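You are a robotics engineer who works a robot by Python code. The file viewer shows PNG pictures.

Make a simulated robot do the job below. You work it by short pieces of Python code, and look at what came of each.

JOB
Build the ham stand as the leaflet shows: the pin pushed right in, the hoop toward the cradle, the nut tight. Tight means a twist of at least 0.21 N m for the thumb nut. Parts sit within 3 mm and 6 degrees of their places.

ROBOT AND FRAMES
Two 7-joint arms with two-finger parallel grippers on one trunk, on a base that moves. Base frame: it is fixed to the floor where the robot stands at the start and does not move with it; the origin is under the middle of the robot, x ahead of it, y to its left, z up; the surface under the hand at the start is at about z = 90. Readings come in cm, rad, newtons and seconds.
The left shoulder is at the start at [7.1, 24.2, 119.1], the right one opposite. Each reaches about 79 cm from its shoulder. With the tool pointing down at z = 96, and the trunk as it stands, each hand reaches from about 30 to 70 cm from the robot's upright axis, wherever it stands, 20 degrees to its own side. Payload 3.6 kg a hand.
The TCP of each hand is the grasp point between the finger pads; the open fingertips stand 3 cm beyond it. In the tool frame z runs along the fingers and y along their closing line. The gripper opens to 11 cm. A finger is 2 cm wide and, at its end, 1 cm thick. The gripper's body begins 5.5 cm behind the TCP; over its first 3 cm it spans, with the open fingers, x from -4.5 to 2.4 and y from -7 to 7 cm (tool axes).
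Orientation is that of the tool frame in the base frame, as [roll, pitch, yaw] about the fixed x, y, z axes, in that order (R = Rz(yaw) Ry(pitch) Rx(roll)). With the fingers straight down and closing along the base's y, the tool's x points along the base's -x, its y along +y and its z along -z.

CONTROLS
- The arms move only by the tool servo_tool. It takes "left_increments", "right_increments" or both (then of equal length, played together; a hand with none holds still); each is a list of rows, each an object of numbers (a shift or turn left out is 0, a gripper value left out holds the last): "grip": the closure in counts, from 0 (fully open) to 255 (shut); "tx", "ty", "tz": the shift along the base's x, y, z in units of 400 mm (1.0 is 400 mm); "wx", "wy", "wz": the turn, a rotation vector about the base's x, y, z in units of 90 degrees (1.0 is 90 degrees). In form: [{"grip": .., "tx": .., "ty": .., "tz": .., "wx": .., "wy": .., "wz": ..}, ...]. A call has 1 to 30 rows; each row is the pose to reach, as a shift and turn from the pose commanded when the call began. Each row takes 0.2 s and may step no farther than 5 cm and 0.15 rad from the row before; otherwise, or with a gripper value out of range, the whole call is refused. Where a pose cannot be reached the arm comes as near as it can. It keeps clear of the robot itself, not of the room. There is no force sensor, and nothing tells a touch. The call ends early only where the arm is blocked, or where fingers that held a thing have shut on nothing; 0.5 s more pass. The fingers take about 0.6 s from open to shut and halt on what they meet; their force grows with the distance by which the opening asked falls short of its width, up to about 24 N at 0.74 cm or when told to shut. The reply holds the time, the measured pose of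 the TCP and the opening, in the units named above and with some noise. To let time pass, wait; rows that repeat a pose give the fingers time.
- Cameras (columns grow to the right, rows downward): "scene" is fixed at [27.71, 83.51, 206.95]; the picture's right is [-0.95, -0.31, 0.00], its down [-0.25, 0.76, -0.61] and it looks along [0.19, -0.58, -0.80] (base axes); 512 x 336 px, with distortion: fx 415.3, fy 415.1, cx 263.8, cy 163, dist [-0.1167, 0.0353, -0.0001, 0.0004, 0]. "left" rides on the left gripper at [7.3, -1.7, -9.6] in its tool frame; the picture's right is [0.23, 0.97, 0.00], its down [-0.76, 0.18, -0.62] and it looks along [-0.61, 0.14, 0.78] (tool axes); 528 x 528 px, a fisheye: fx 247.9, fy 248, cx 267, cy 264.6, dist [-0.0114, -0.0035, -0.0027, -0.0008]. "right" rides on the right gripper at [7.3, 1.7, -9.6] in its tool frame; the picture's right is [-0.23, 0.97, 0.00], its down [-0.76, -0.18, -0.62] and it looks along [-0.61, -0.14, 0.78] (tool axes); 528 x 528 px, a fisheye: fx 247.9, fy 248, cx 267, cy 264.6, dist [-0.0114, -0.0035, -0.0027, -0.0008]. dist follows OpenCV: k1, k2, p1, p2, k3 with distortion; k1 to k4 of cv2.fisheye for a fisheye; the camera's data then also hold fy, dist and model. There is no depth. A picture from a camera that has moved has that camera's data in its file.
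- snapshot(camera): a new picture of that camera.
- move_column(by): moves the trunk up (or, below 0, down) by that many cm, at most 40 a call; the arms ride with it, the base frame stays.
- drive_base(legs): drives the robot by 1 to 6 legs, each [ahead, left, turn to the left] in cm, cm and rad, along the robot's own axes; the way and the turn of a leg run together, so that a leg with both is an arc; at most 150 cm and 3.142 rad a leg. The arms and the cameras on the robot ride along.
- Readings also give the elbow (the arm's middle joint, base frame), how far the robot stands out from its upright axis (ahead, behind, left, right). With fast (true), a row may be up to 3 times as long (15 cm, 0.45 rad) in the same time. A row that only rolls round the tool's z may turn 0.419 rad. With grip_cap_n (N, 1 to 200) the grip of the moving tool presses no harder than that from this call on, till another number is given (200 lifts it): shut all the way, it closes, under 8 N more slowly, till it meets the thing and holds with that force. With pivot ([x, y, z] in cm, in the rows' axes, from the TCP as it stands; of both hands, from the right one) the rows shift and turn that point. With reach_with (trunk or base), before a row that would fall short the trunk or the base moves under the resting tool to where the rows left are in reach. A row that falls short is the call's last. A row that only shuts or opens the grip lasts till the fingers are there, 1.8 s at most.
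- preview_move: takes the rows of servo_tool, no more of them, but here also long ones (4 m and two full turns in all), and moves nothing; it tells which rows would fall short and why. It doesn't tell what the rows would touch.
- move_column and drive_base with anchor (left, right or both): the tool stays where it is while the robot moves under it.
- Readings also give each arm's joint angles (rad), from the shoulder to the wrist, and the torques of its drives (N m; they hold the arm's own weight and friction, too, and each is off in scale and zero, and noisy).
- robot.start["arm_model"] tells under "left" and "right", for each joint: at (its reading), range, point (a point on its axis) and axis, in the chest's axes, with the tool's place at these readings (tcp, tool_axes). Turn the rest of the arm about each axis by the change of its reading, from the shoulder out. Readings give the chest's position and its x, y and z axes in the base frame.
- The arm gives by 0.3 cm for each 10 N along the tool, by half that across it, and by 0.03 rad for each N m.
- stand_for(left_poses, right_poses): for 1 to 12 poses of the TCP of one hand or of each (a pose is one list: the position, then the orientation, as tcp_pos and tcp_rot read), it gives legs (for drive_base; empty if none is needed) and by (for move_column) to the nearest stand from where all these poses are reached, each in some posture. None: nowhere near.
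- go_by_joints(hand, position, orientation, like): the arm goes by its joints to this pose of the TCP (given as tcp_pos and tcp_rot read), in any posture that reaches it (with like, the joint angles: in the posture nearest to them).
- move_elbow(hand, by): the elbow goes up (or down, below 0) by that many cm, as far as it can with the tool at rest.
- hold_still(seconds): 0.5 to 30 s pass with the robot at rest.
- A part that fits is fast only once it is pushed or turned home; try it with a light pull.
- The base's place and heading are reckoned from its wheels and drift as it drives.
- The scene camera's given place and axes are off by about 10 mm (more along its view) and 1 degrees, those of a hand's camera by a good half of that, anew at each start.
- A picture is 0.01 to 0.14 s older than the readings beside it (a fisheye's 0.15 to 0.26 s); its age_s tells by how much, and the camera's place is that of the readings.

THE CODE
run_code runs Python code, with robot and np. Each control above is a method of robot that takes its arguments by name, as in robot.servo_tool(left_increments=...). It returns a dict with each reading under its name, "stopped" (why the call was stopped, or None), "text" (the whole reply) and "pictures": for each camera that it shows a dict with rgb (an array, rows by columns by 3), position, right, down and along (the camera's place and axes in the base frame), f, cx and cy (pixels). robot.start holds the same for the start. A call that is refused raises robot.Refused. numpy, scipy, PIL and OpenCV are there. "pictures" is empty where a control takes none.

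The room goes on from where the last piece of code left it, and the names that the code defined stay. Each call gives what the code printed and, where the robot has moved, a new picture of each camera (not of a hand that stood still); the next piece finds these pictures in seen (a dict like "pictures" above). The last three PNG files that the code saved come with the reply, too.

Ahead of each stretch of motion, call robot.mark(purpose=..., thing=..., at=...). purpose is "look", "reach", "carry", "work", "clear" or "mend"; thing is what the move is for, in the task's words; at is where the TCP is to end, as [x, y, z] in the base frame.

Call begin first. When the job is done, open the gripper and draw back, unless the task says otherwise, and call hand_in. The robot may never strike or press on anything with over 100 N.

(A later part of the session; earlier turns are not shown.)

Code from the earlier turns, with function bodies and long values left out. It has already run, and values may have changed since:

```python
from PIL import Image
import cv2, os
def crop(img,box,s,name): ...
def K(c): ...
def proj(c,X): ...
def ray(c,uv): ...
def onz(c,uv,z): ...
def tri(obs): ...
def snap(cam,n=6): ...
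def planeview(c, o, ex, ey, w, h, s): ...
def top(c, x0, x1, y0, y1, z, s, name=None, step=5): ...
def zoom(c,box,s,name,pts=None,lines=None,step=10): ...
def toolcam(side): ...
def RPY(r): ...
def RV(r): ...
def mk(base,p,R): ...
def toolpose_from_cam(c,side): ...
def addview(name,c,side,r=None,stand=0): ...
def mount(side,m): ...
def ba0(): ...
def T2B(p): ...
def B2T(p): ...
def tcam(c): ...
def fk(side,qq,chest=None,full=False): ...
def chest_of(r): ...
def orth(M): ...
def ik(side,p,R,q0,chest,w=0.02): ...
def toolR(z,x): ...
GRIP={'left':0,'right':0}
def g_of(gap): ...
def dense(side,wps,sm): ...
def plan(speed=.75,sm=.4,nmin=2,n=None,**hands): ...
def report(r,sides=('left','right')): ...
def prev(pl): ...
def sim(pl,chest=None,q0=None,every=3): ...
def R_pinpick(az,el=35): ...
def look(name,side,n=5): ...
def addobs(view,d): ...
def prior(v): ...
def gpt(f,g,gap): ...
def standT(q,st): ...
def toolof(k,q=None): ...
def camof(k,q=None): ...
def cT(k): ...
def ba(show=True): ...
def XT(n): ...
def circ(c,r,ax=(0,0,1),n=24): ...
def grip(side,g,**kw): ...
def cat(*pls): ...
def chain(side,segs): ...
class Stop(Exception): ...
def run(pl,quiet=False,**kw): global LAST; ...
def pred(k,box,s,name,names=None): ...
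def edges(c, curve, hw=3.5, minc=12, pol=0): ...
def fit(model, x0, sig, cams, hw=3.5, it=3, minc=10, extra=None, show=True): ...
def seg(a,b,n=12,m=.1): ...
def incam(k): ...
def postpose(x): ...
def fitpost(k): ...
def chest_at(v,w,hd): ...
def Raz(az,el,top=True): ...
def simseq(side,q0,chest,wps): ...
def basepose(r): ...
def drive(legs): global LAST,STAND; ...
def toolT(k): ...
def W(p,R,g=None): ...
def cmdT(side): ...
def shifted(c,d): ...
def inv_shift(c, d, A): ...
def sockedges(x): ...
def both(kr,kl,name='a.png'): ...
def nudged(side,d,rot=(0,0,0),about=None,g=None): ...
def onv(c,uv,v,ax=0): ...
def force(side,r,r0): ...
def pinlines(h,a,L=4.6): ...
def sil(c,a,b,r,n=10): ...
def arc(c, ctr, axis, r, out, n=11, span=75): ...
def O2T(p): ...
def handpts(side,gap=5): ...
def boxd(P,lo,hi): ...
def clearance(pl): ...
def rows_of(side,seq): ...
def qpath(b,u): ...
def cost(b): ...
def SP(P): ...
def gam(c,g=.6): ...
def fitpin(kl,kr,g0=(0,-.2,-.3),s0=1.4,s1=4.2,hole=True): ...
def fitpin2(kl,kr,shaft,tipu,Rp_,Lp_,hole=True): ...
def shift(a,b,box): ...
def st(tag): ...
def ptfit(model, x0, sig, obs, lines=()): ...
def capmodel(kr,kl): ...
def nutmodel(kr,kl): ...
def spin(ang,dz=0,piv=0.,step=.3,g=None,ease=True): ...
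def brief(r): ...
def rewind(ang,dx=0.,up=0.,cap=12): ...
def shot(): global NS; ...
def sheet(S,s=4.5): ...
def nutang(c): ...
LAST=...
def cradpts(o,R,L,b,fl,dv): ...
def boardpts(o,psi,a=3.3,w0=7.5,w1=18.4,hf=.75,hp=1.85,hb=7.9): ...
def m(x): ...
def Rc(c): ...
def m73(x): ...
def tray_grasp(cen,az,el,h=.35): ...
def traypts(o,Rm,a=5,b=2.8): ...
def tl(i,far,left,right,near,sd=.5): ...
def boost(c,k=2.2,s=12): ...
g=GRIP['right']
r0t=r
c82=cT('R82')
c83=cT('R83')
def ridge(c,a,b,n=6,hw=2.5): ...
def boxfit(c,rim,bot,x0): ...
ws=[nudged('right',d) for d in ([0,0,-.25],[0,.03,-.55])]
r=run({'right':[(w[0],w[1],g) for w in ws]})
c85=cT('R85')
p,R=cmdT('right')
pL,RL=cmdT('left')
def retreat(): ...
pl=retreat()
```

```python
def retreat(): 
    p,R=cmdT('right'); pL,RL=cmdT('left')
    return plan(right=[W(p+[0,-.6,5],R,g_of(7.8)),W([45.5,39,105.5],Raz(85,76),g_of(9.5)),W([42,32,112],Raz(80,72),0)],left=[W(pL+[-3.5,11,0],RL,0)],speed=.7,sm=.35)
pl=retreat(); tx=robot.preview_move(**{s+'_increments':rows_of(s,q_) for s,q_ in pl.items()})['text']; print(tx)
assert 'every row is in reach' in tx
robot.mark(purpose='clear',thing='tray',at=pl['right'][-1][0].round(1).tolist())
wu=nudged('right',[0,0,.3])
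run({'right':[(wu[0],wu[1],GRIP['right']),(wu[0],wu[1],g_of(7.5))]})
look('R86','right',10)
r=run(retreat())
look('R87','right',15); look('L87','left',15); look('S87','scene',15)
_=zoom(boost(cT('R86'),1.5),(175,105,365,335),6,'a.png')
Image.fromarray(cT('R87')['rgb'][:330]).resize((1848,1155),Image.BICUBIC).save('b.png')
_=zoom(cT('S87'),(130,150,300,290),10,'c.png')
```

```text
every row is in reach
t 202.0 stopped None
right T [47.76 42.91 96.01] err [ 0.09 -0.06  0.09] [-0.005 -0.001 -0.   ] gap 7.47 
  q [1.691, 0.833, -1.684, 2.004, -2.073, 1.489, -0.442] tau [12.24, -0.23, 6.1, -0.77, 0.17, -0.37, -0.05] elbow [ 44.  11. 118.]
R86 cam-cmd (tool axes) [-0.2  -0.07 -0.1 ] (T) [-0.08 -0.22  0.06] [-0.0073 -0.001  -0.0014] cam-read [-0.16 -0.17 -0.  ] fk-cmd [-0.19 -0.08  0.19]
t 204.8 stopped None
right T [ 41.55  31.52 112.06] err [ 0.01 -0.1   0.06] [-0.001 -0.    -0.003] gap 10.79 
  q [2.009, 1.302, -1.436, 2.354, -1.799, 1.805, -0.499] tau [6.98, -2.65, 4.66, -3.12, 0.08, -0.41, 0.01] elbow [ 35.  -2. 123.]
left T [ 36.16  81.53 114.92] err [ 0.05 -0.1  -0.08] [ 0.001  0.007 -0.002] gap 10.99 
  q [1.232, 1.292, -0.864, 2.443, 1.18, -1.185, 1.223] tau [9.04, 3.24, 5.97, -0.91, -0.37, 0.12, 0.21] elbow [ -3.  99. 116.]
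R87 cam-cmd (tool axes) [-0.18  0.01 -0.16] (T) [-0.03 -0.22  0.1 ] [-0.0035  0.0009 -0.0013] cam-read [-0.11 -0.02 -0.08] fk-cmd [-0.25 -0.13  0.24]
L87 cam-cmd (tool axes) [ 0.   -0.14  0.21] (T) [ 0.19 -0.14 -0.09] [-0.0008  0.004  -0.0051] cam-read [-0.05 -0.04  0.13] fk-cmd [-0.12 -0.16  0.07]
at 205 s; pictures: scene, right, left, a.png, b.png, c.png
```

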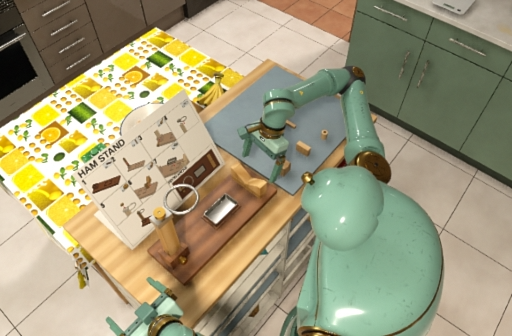

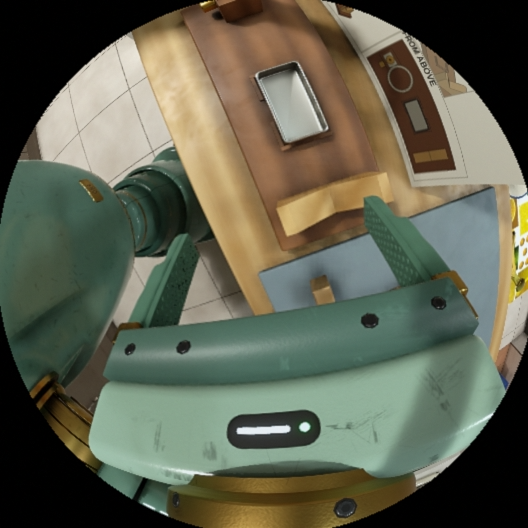

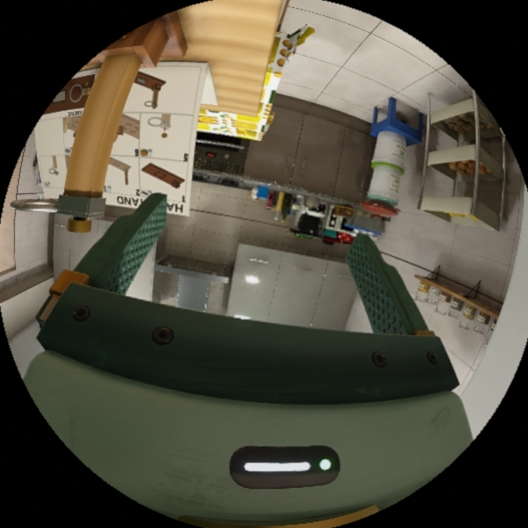

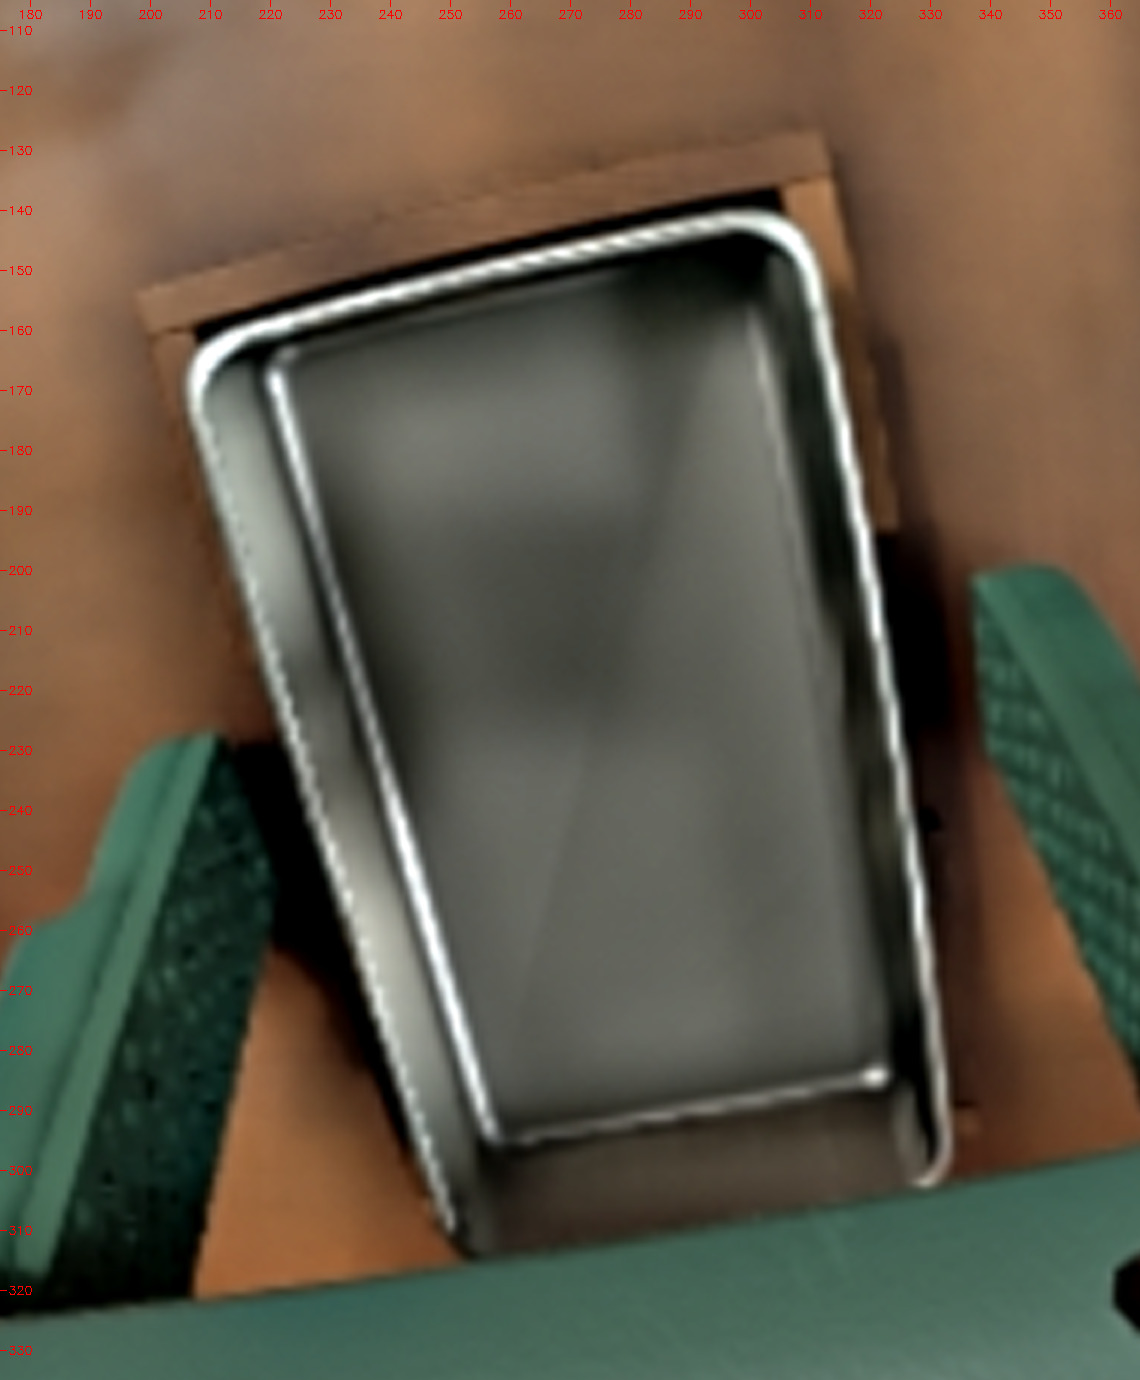

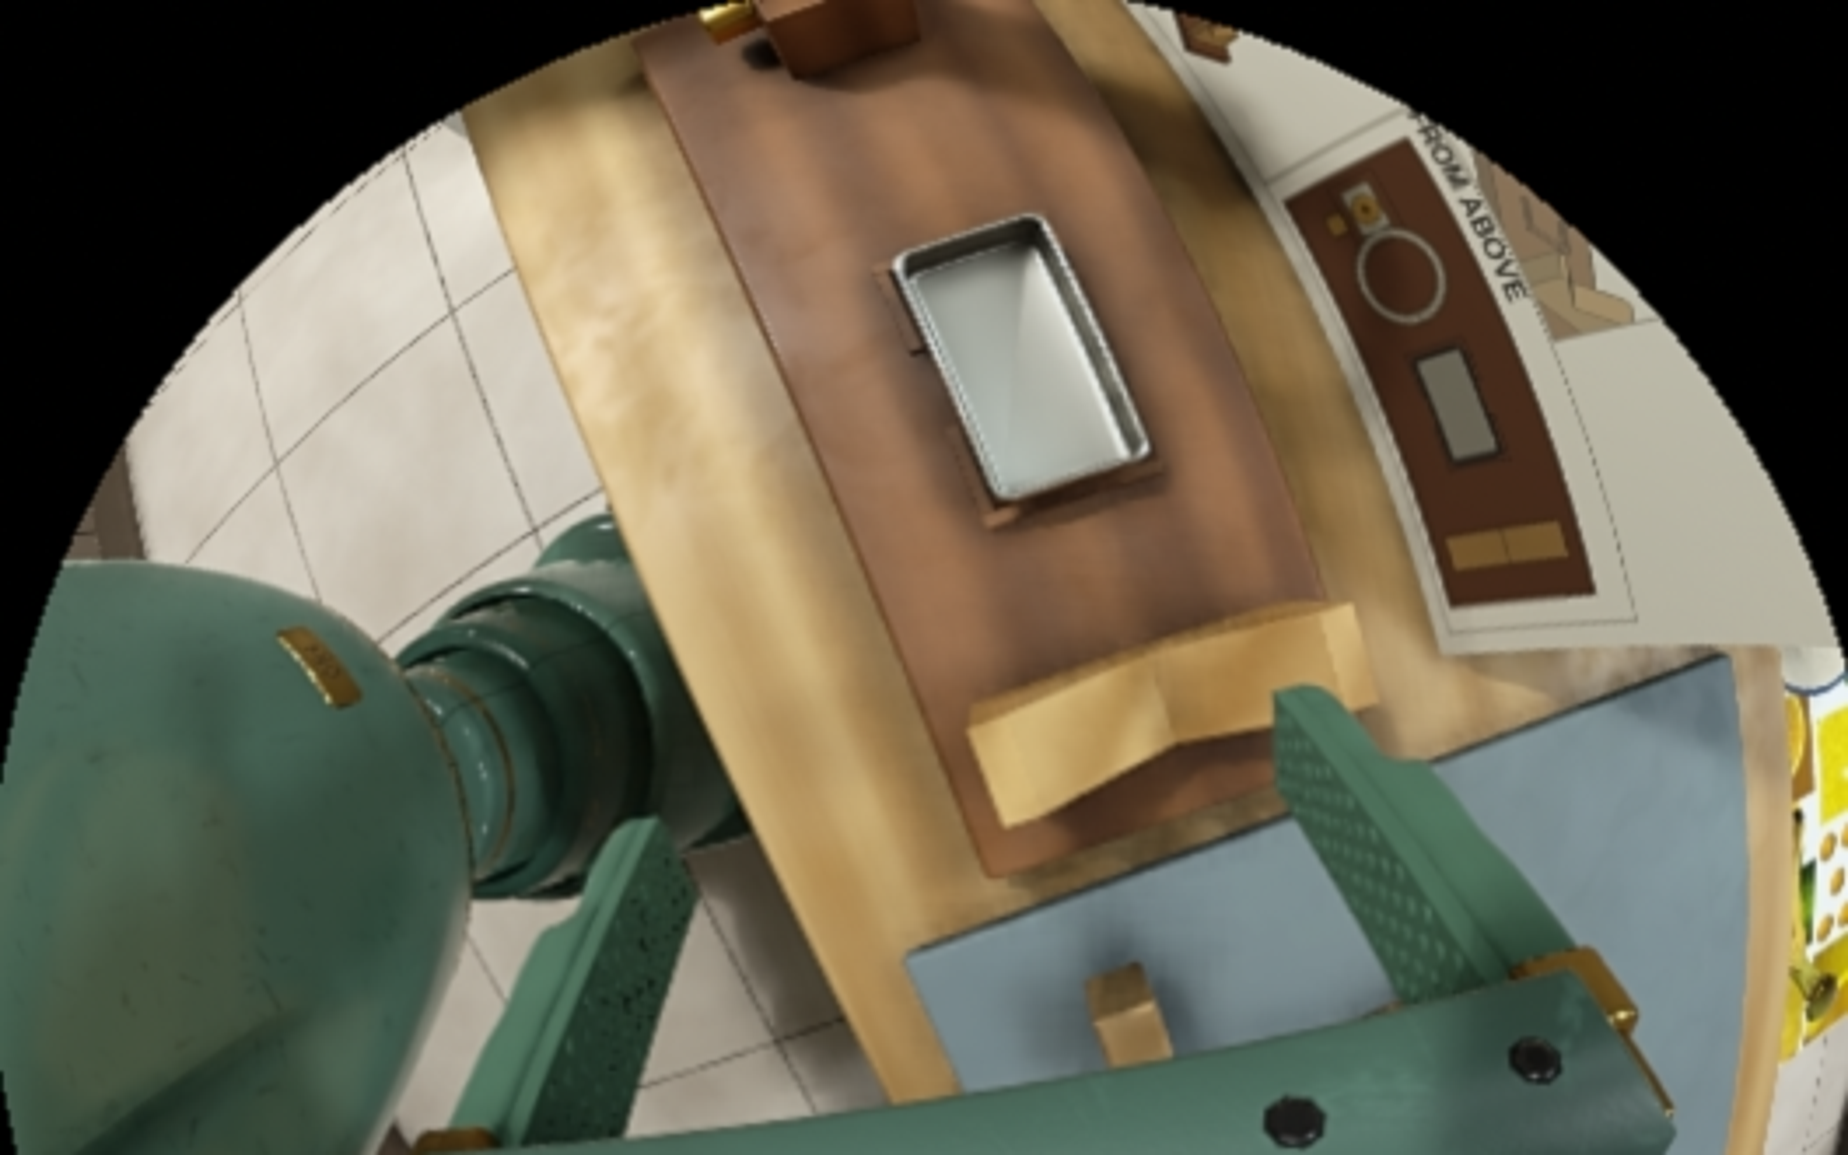

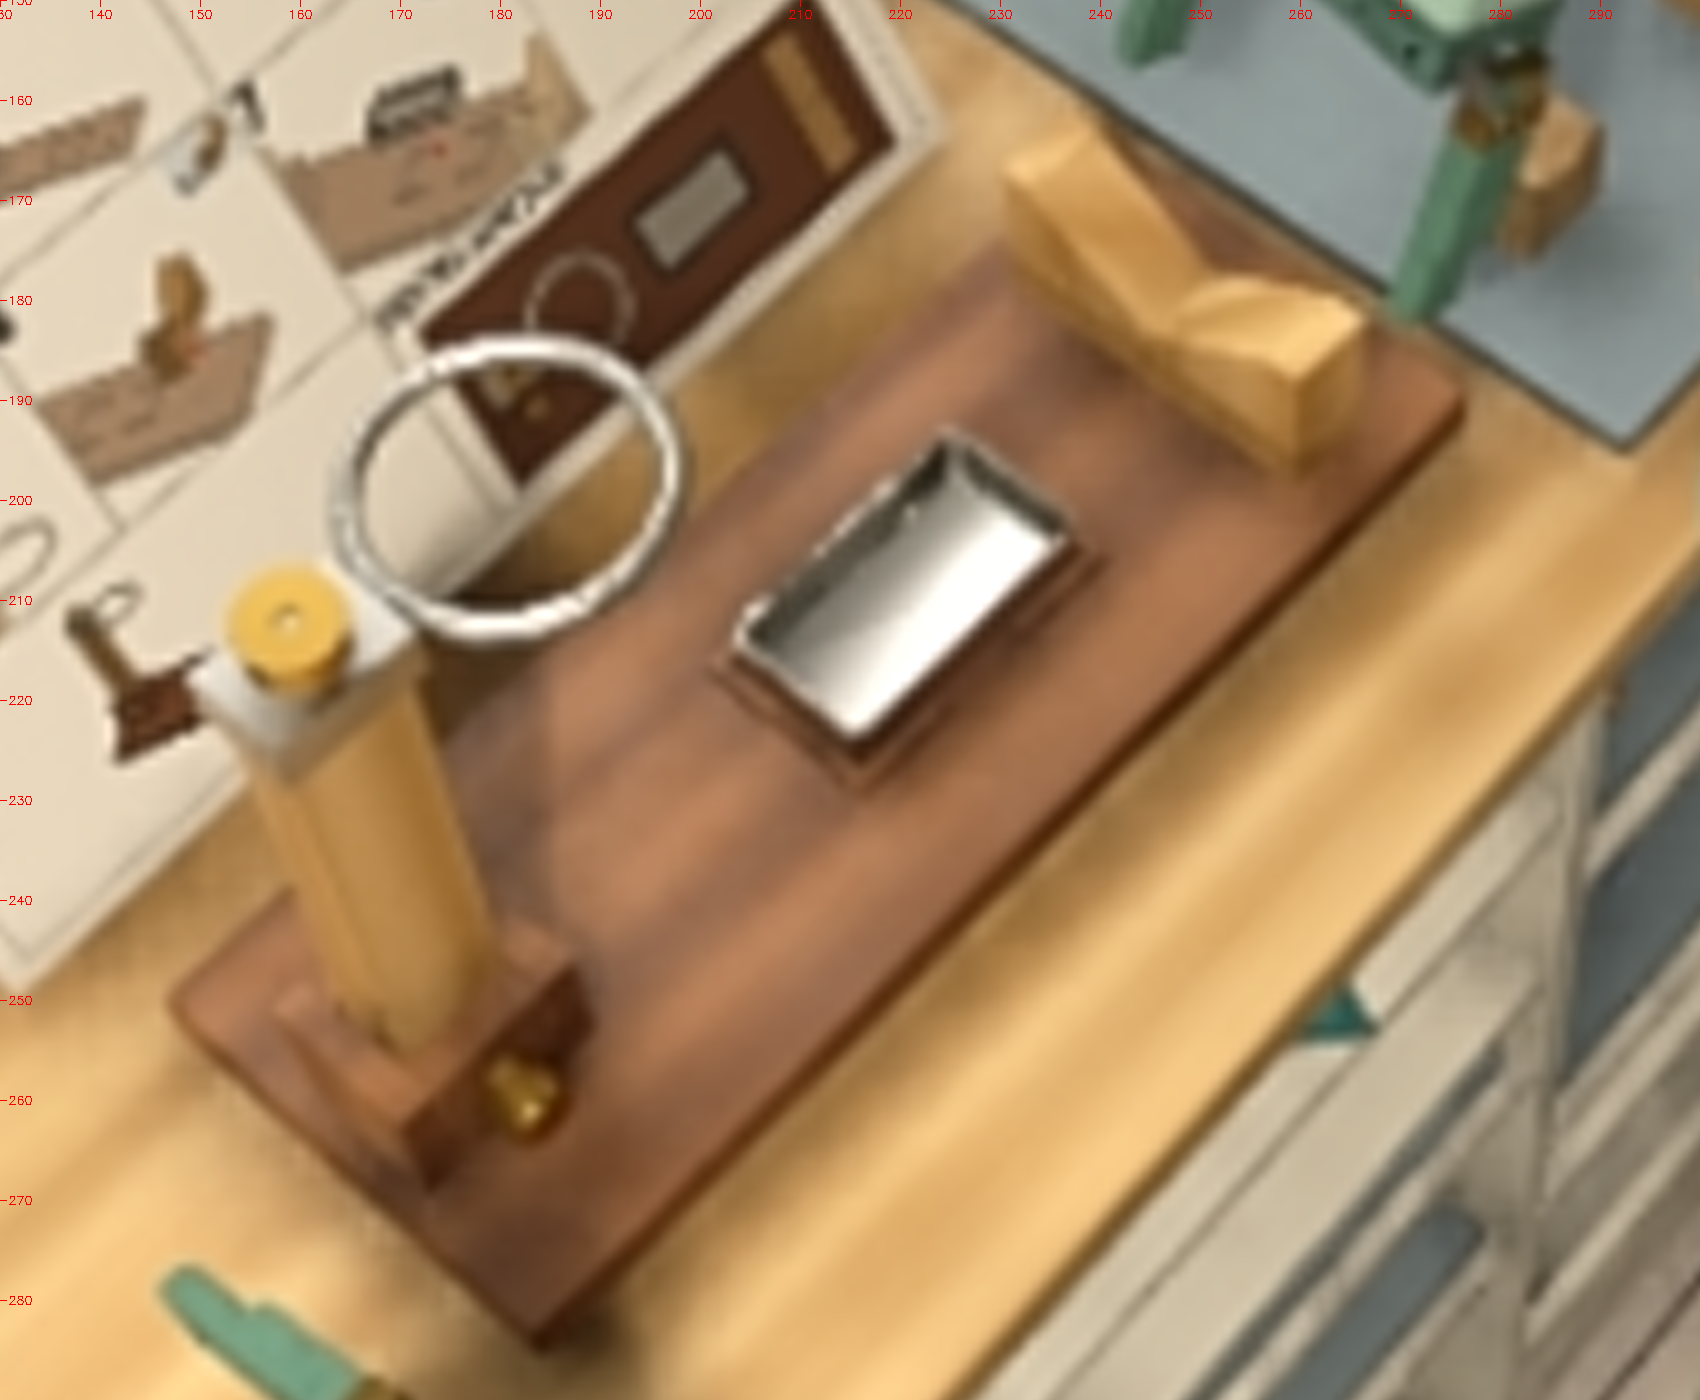

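```python
c87=cT('R87')
A_=zoom(gam(c87),(180,0,280,50),16,None); B_=zoom(boost(c87,1.6),(240,55,340,160),16,None)
Image.fromarray(np.vstack([A_,B_])).resize((1200,1860)).save('a.png')
Image.fromarray(np.hstack([zoom(cT(k),(160,235,200,280),12,None) for k in ('S60','S70','S77','S87')])).save('b.png')
Image.fromarray(np.vstack([cv2.resize(cT(k)['rgb'][40:320,40:400],None,fx=3.4,fy=3.4,interpolation=cv2.INTER_CUBIC) for k in ('S0','S87')])).save('c.png')
for k in ('S70','S77'):
    try: print(k,shift(cT(k),cT('S87'),(150,184,200,225)))
    except Exception as e: print(k,'n/a')
```

```text
S70 (array([ 0.03, -0.02]), 0.998)
S77 (array([ 0.  , -0.02]), 0.998)
at 205 s; pictures: a.png, b.png, c.png
```

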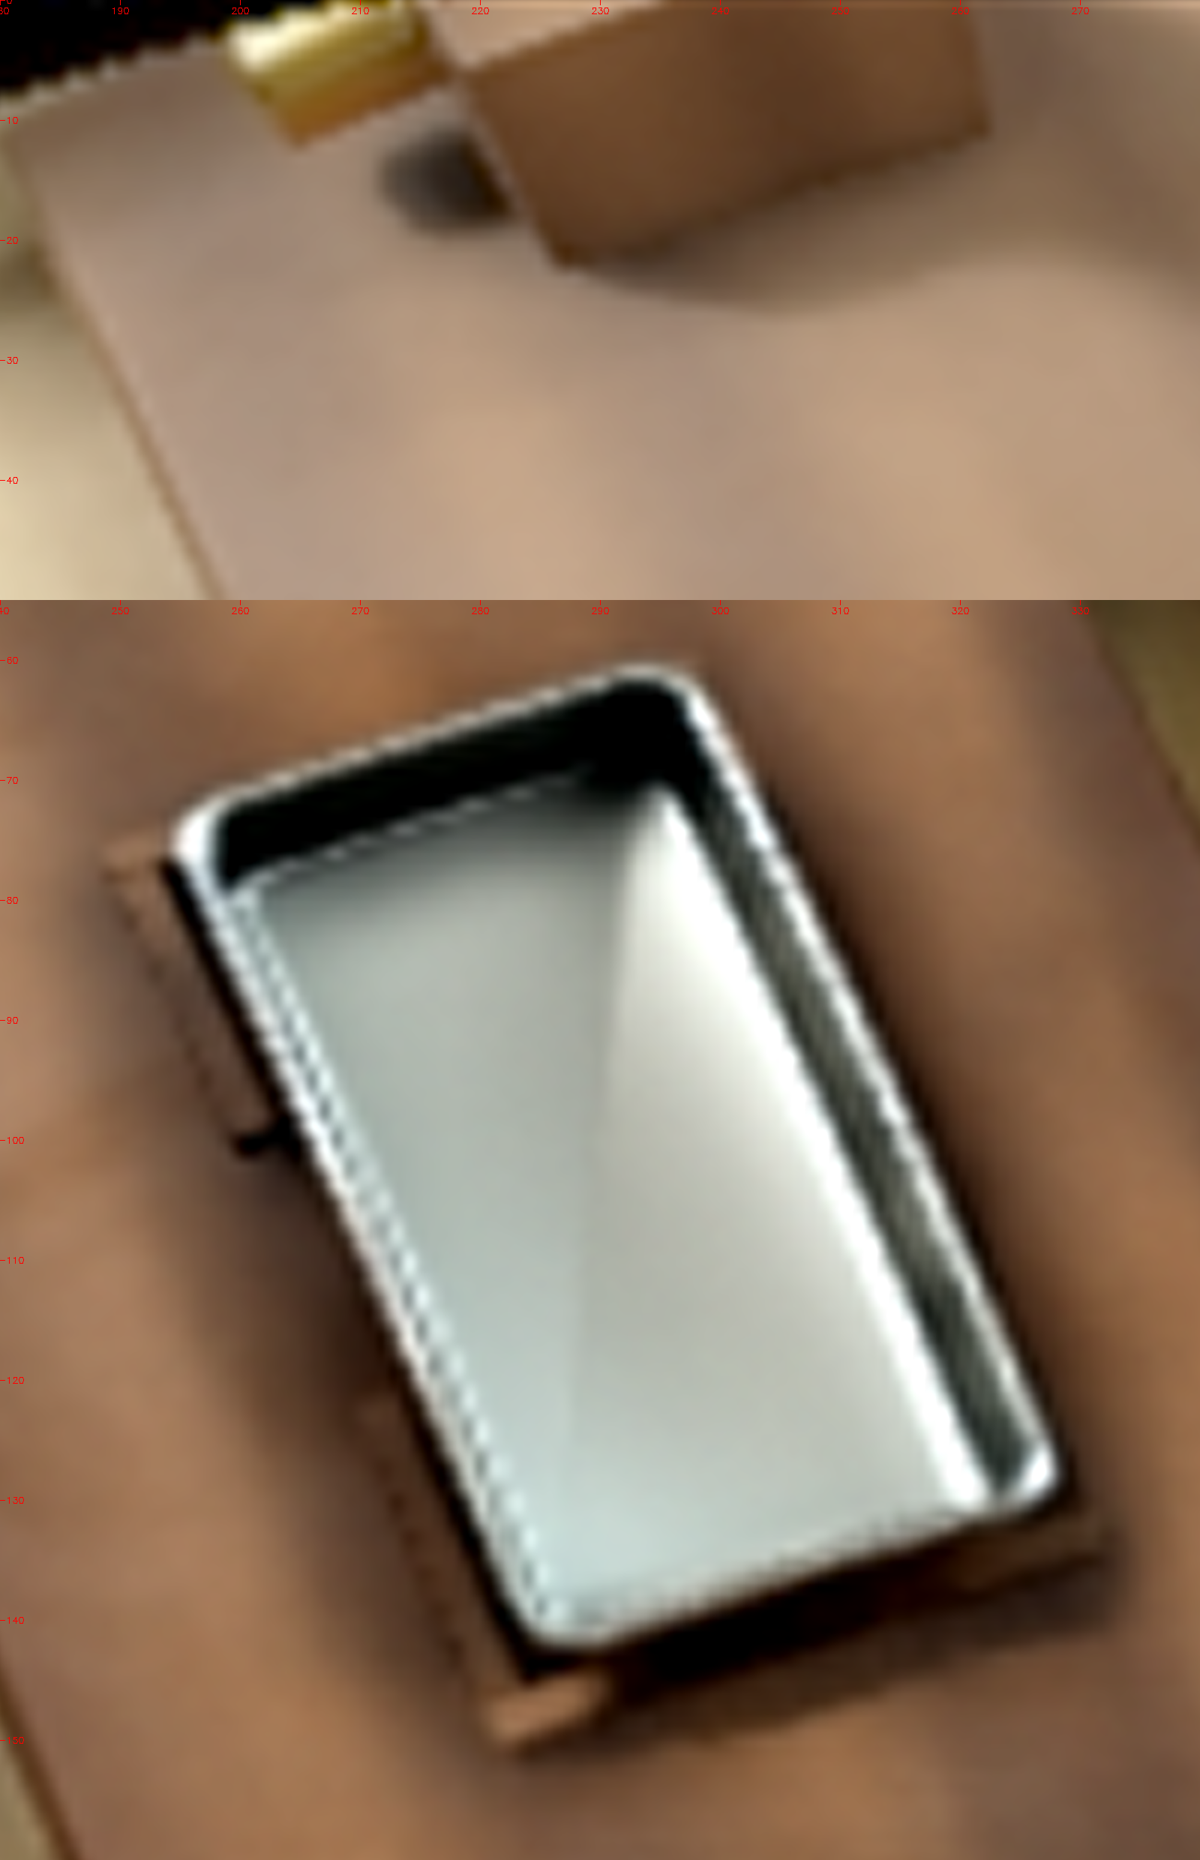

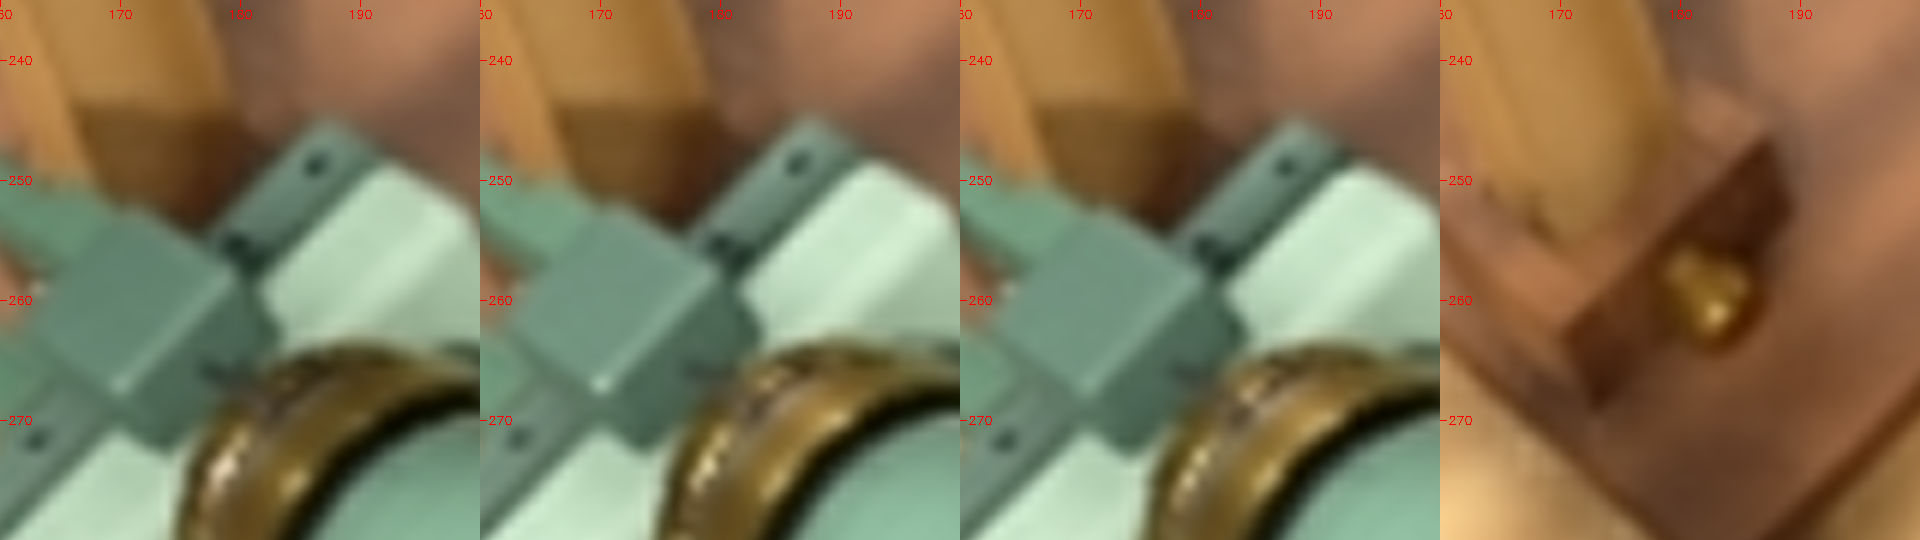

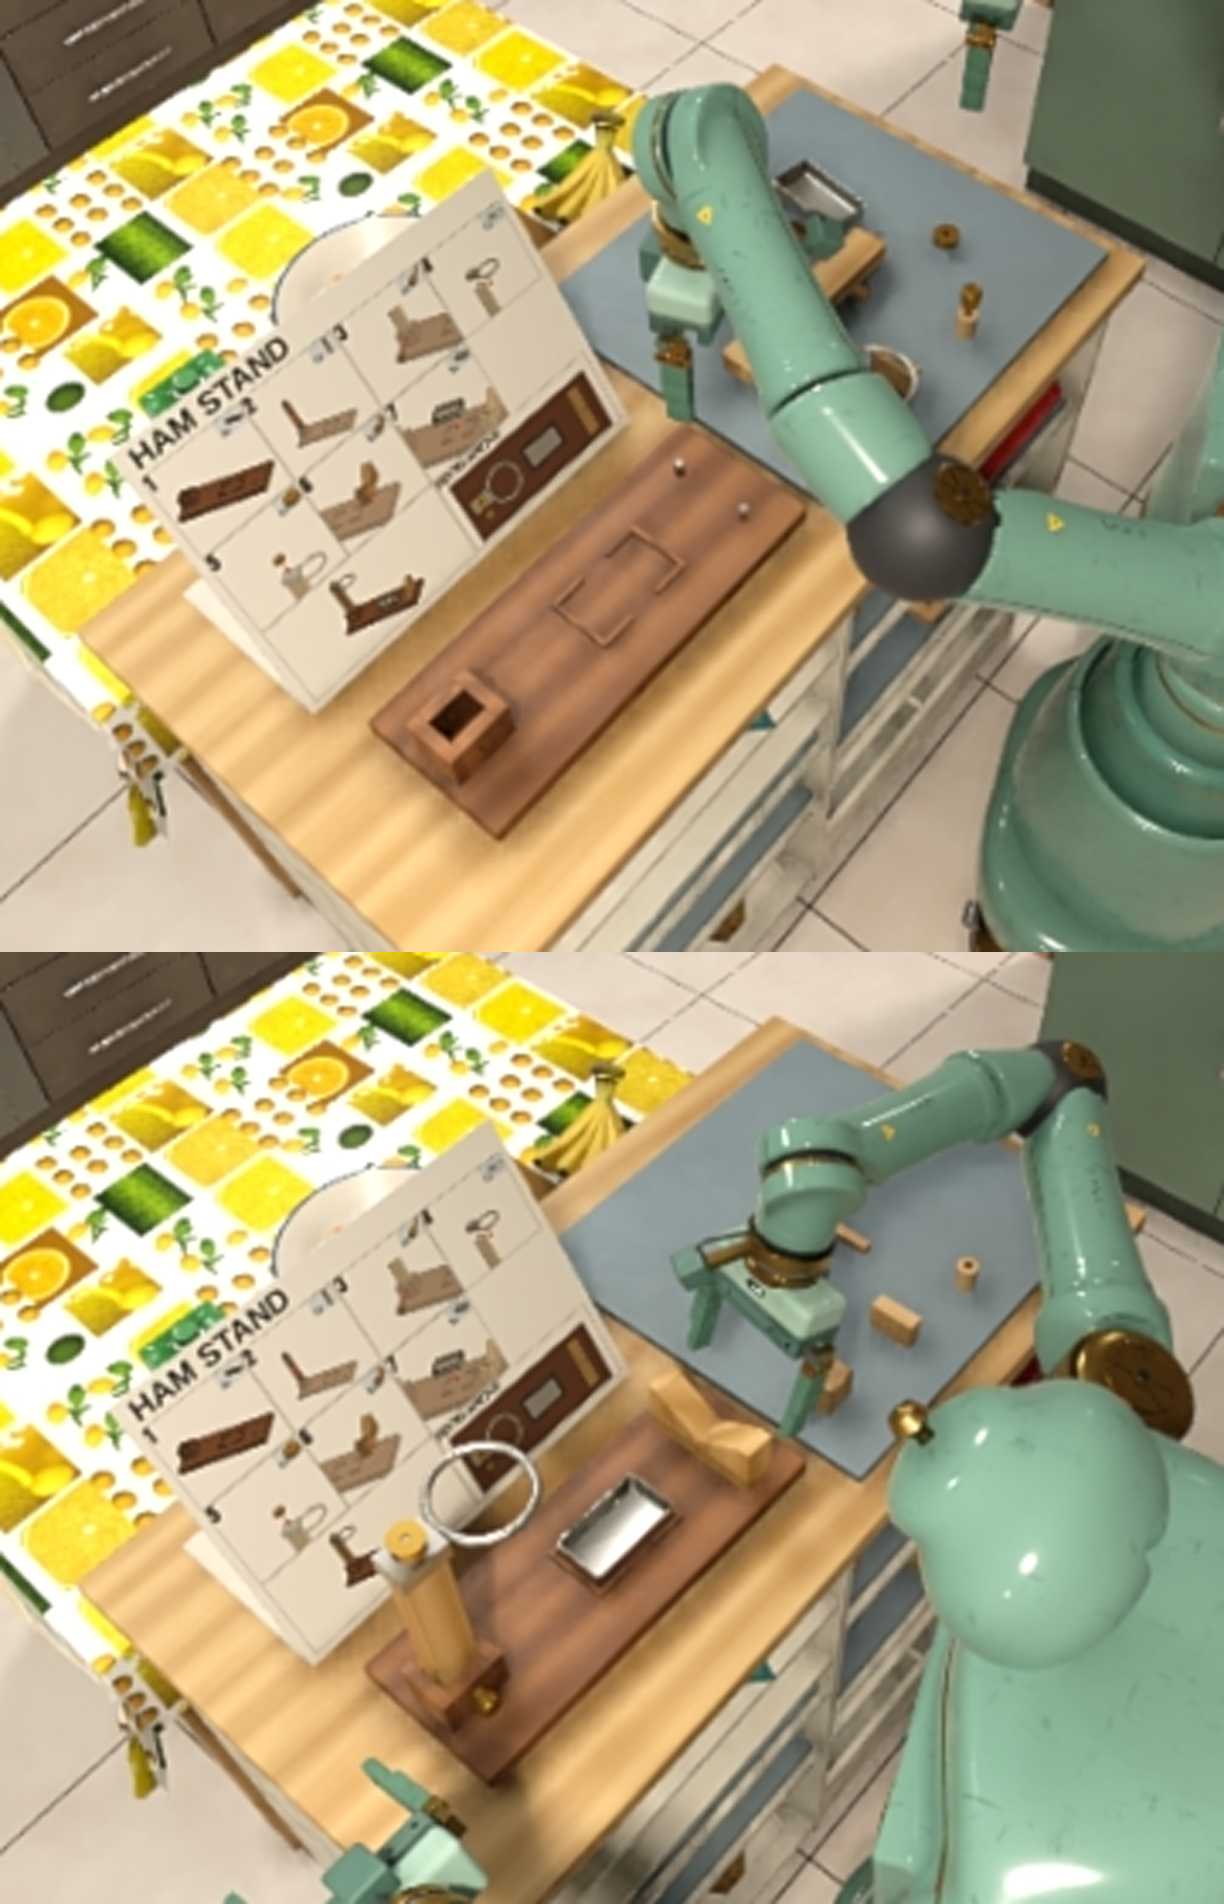

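Request:
hand_in()

```text
Handed in.
```

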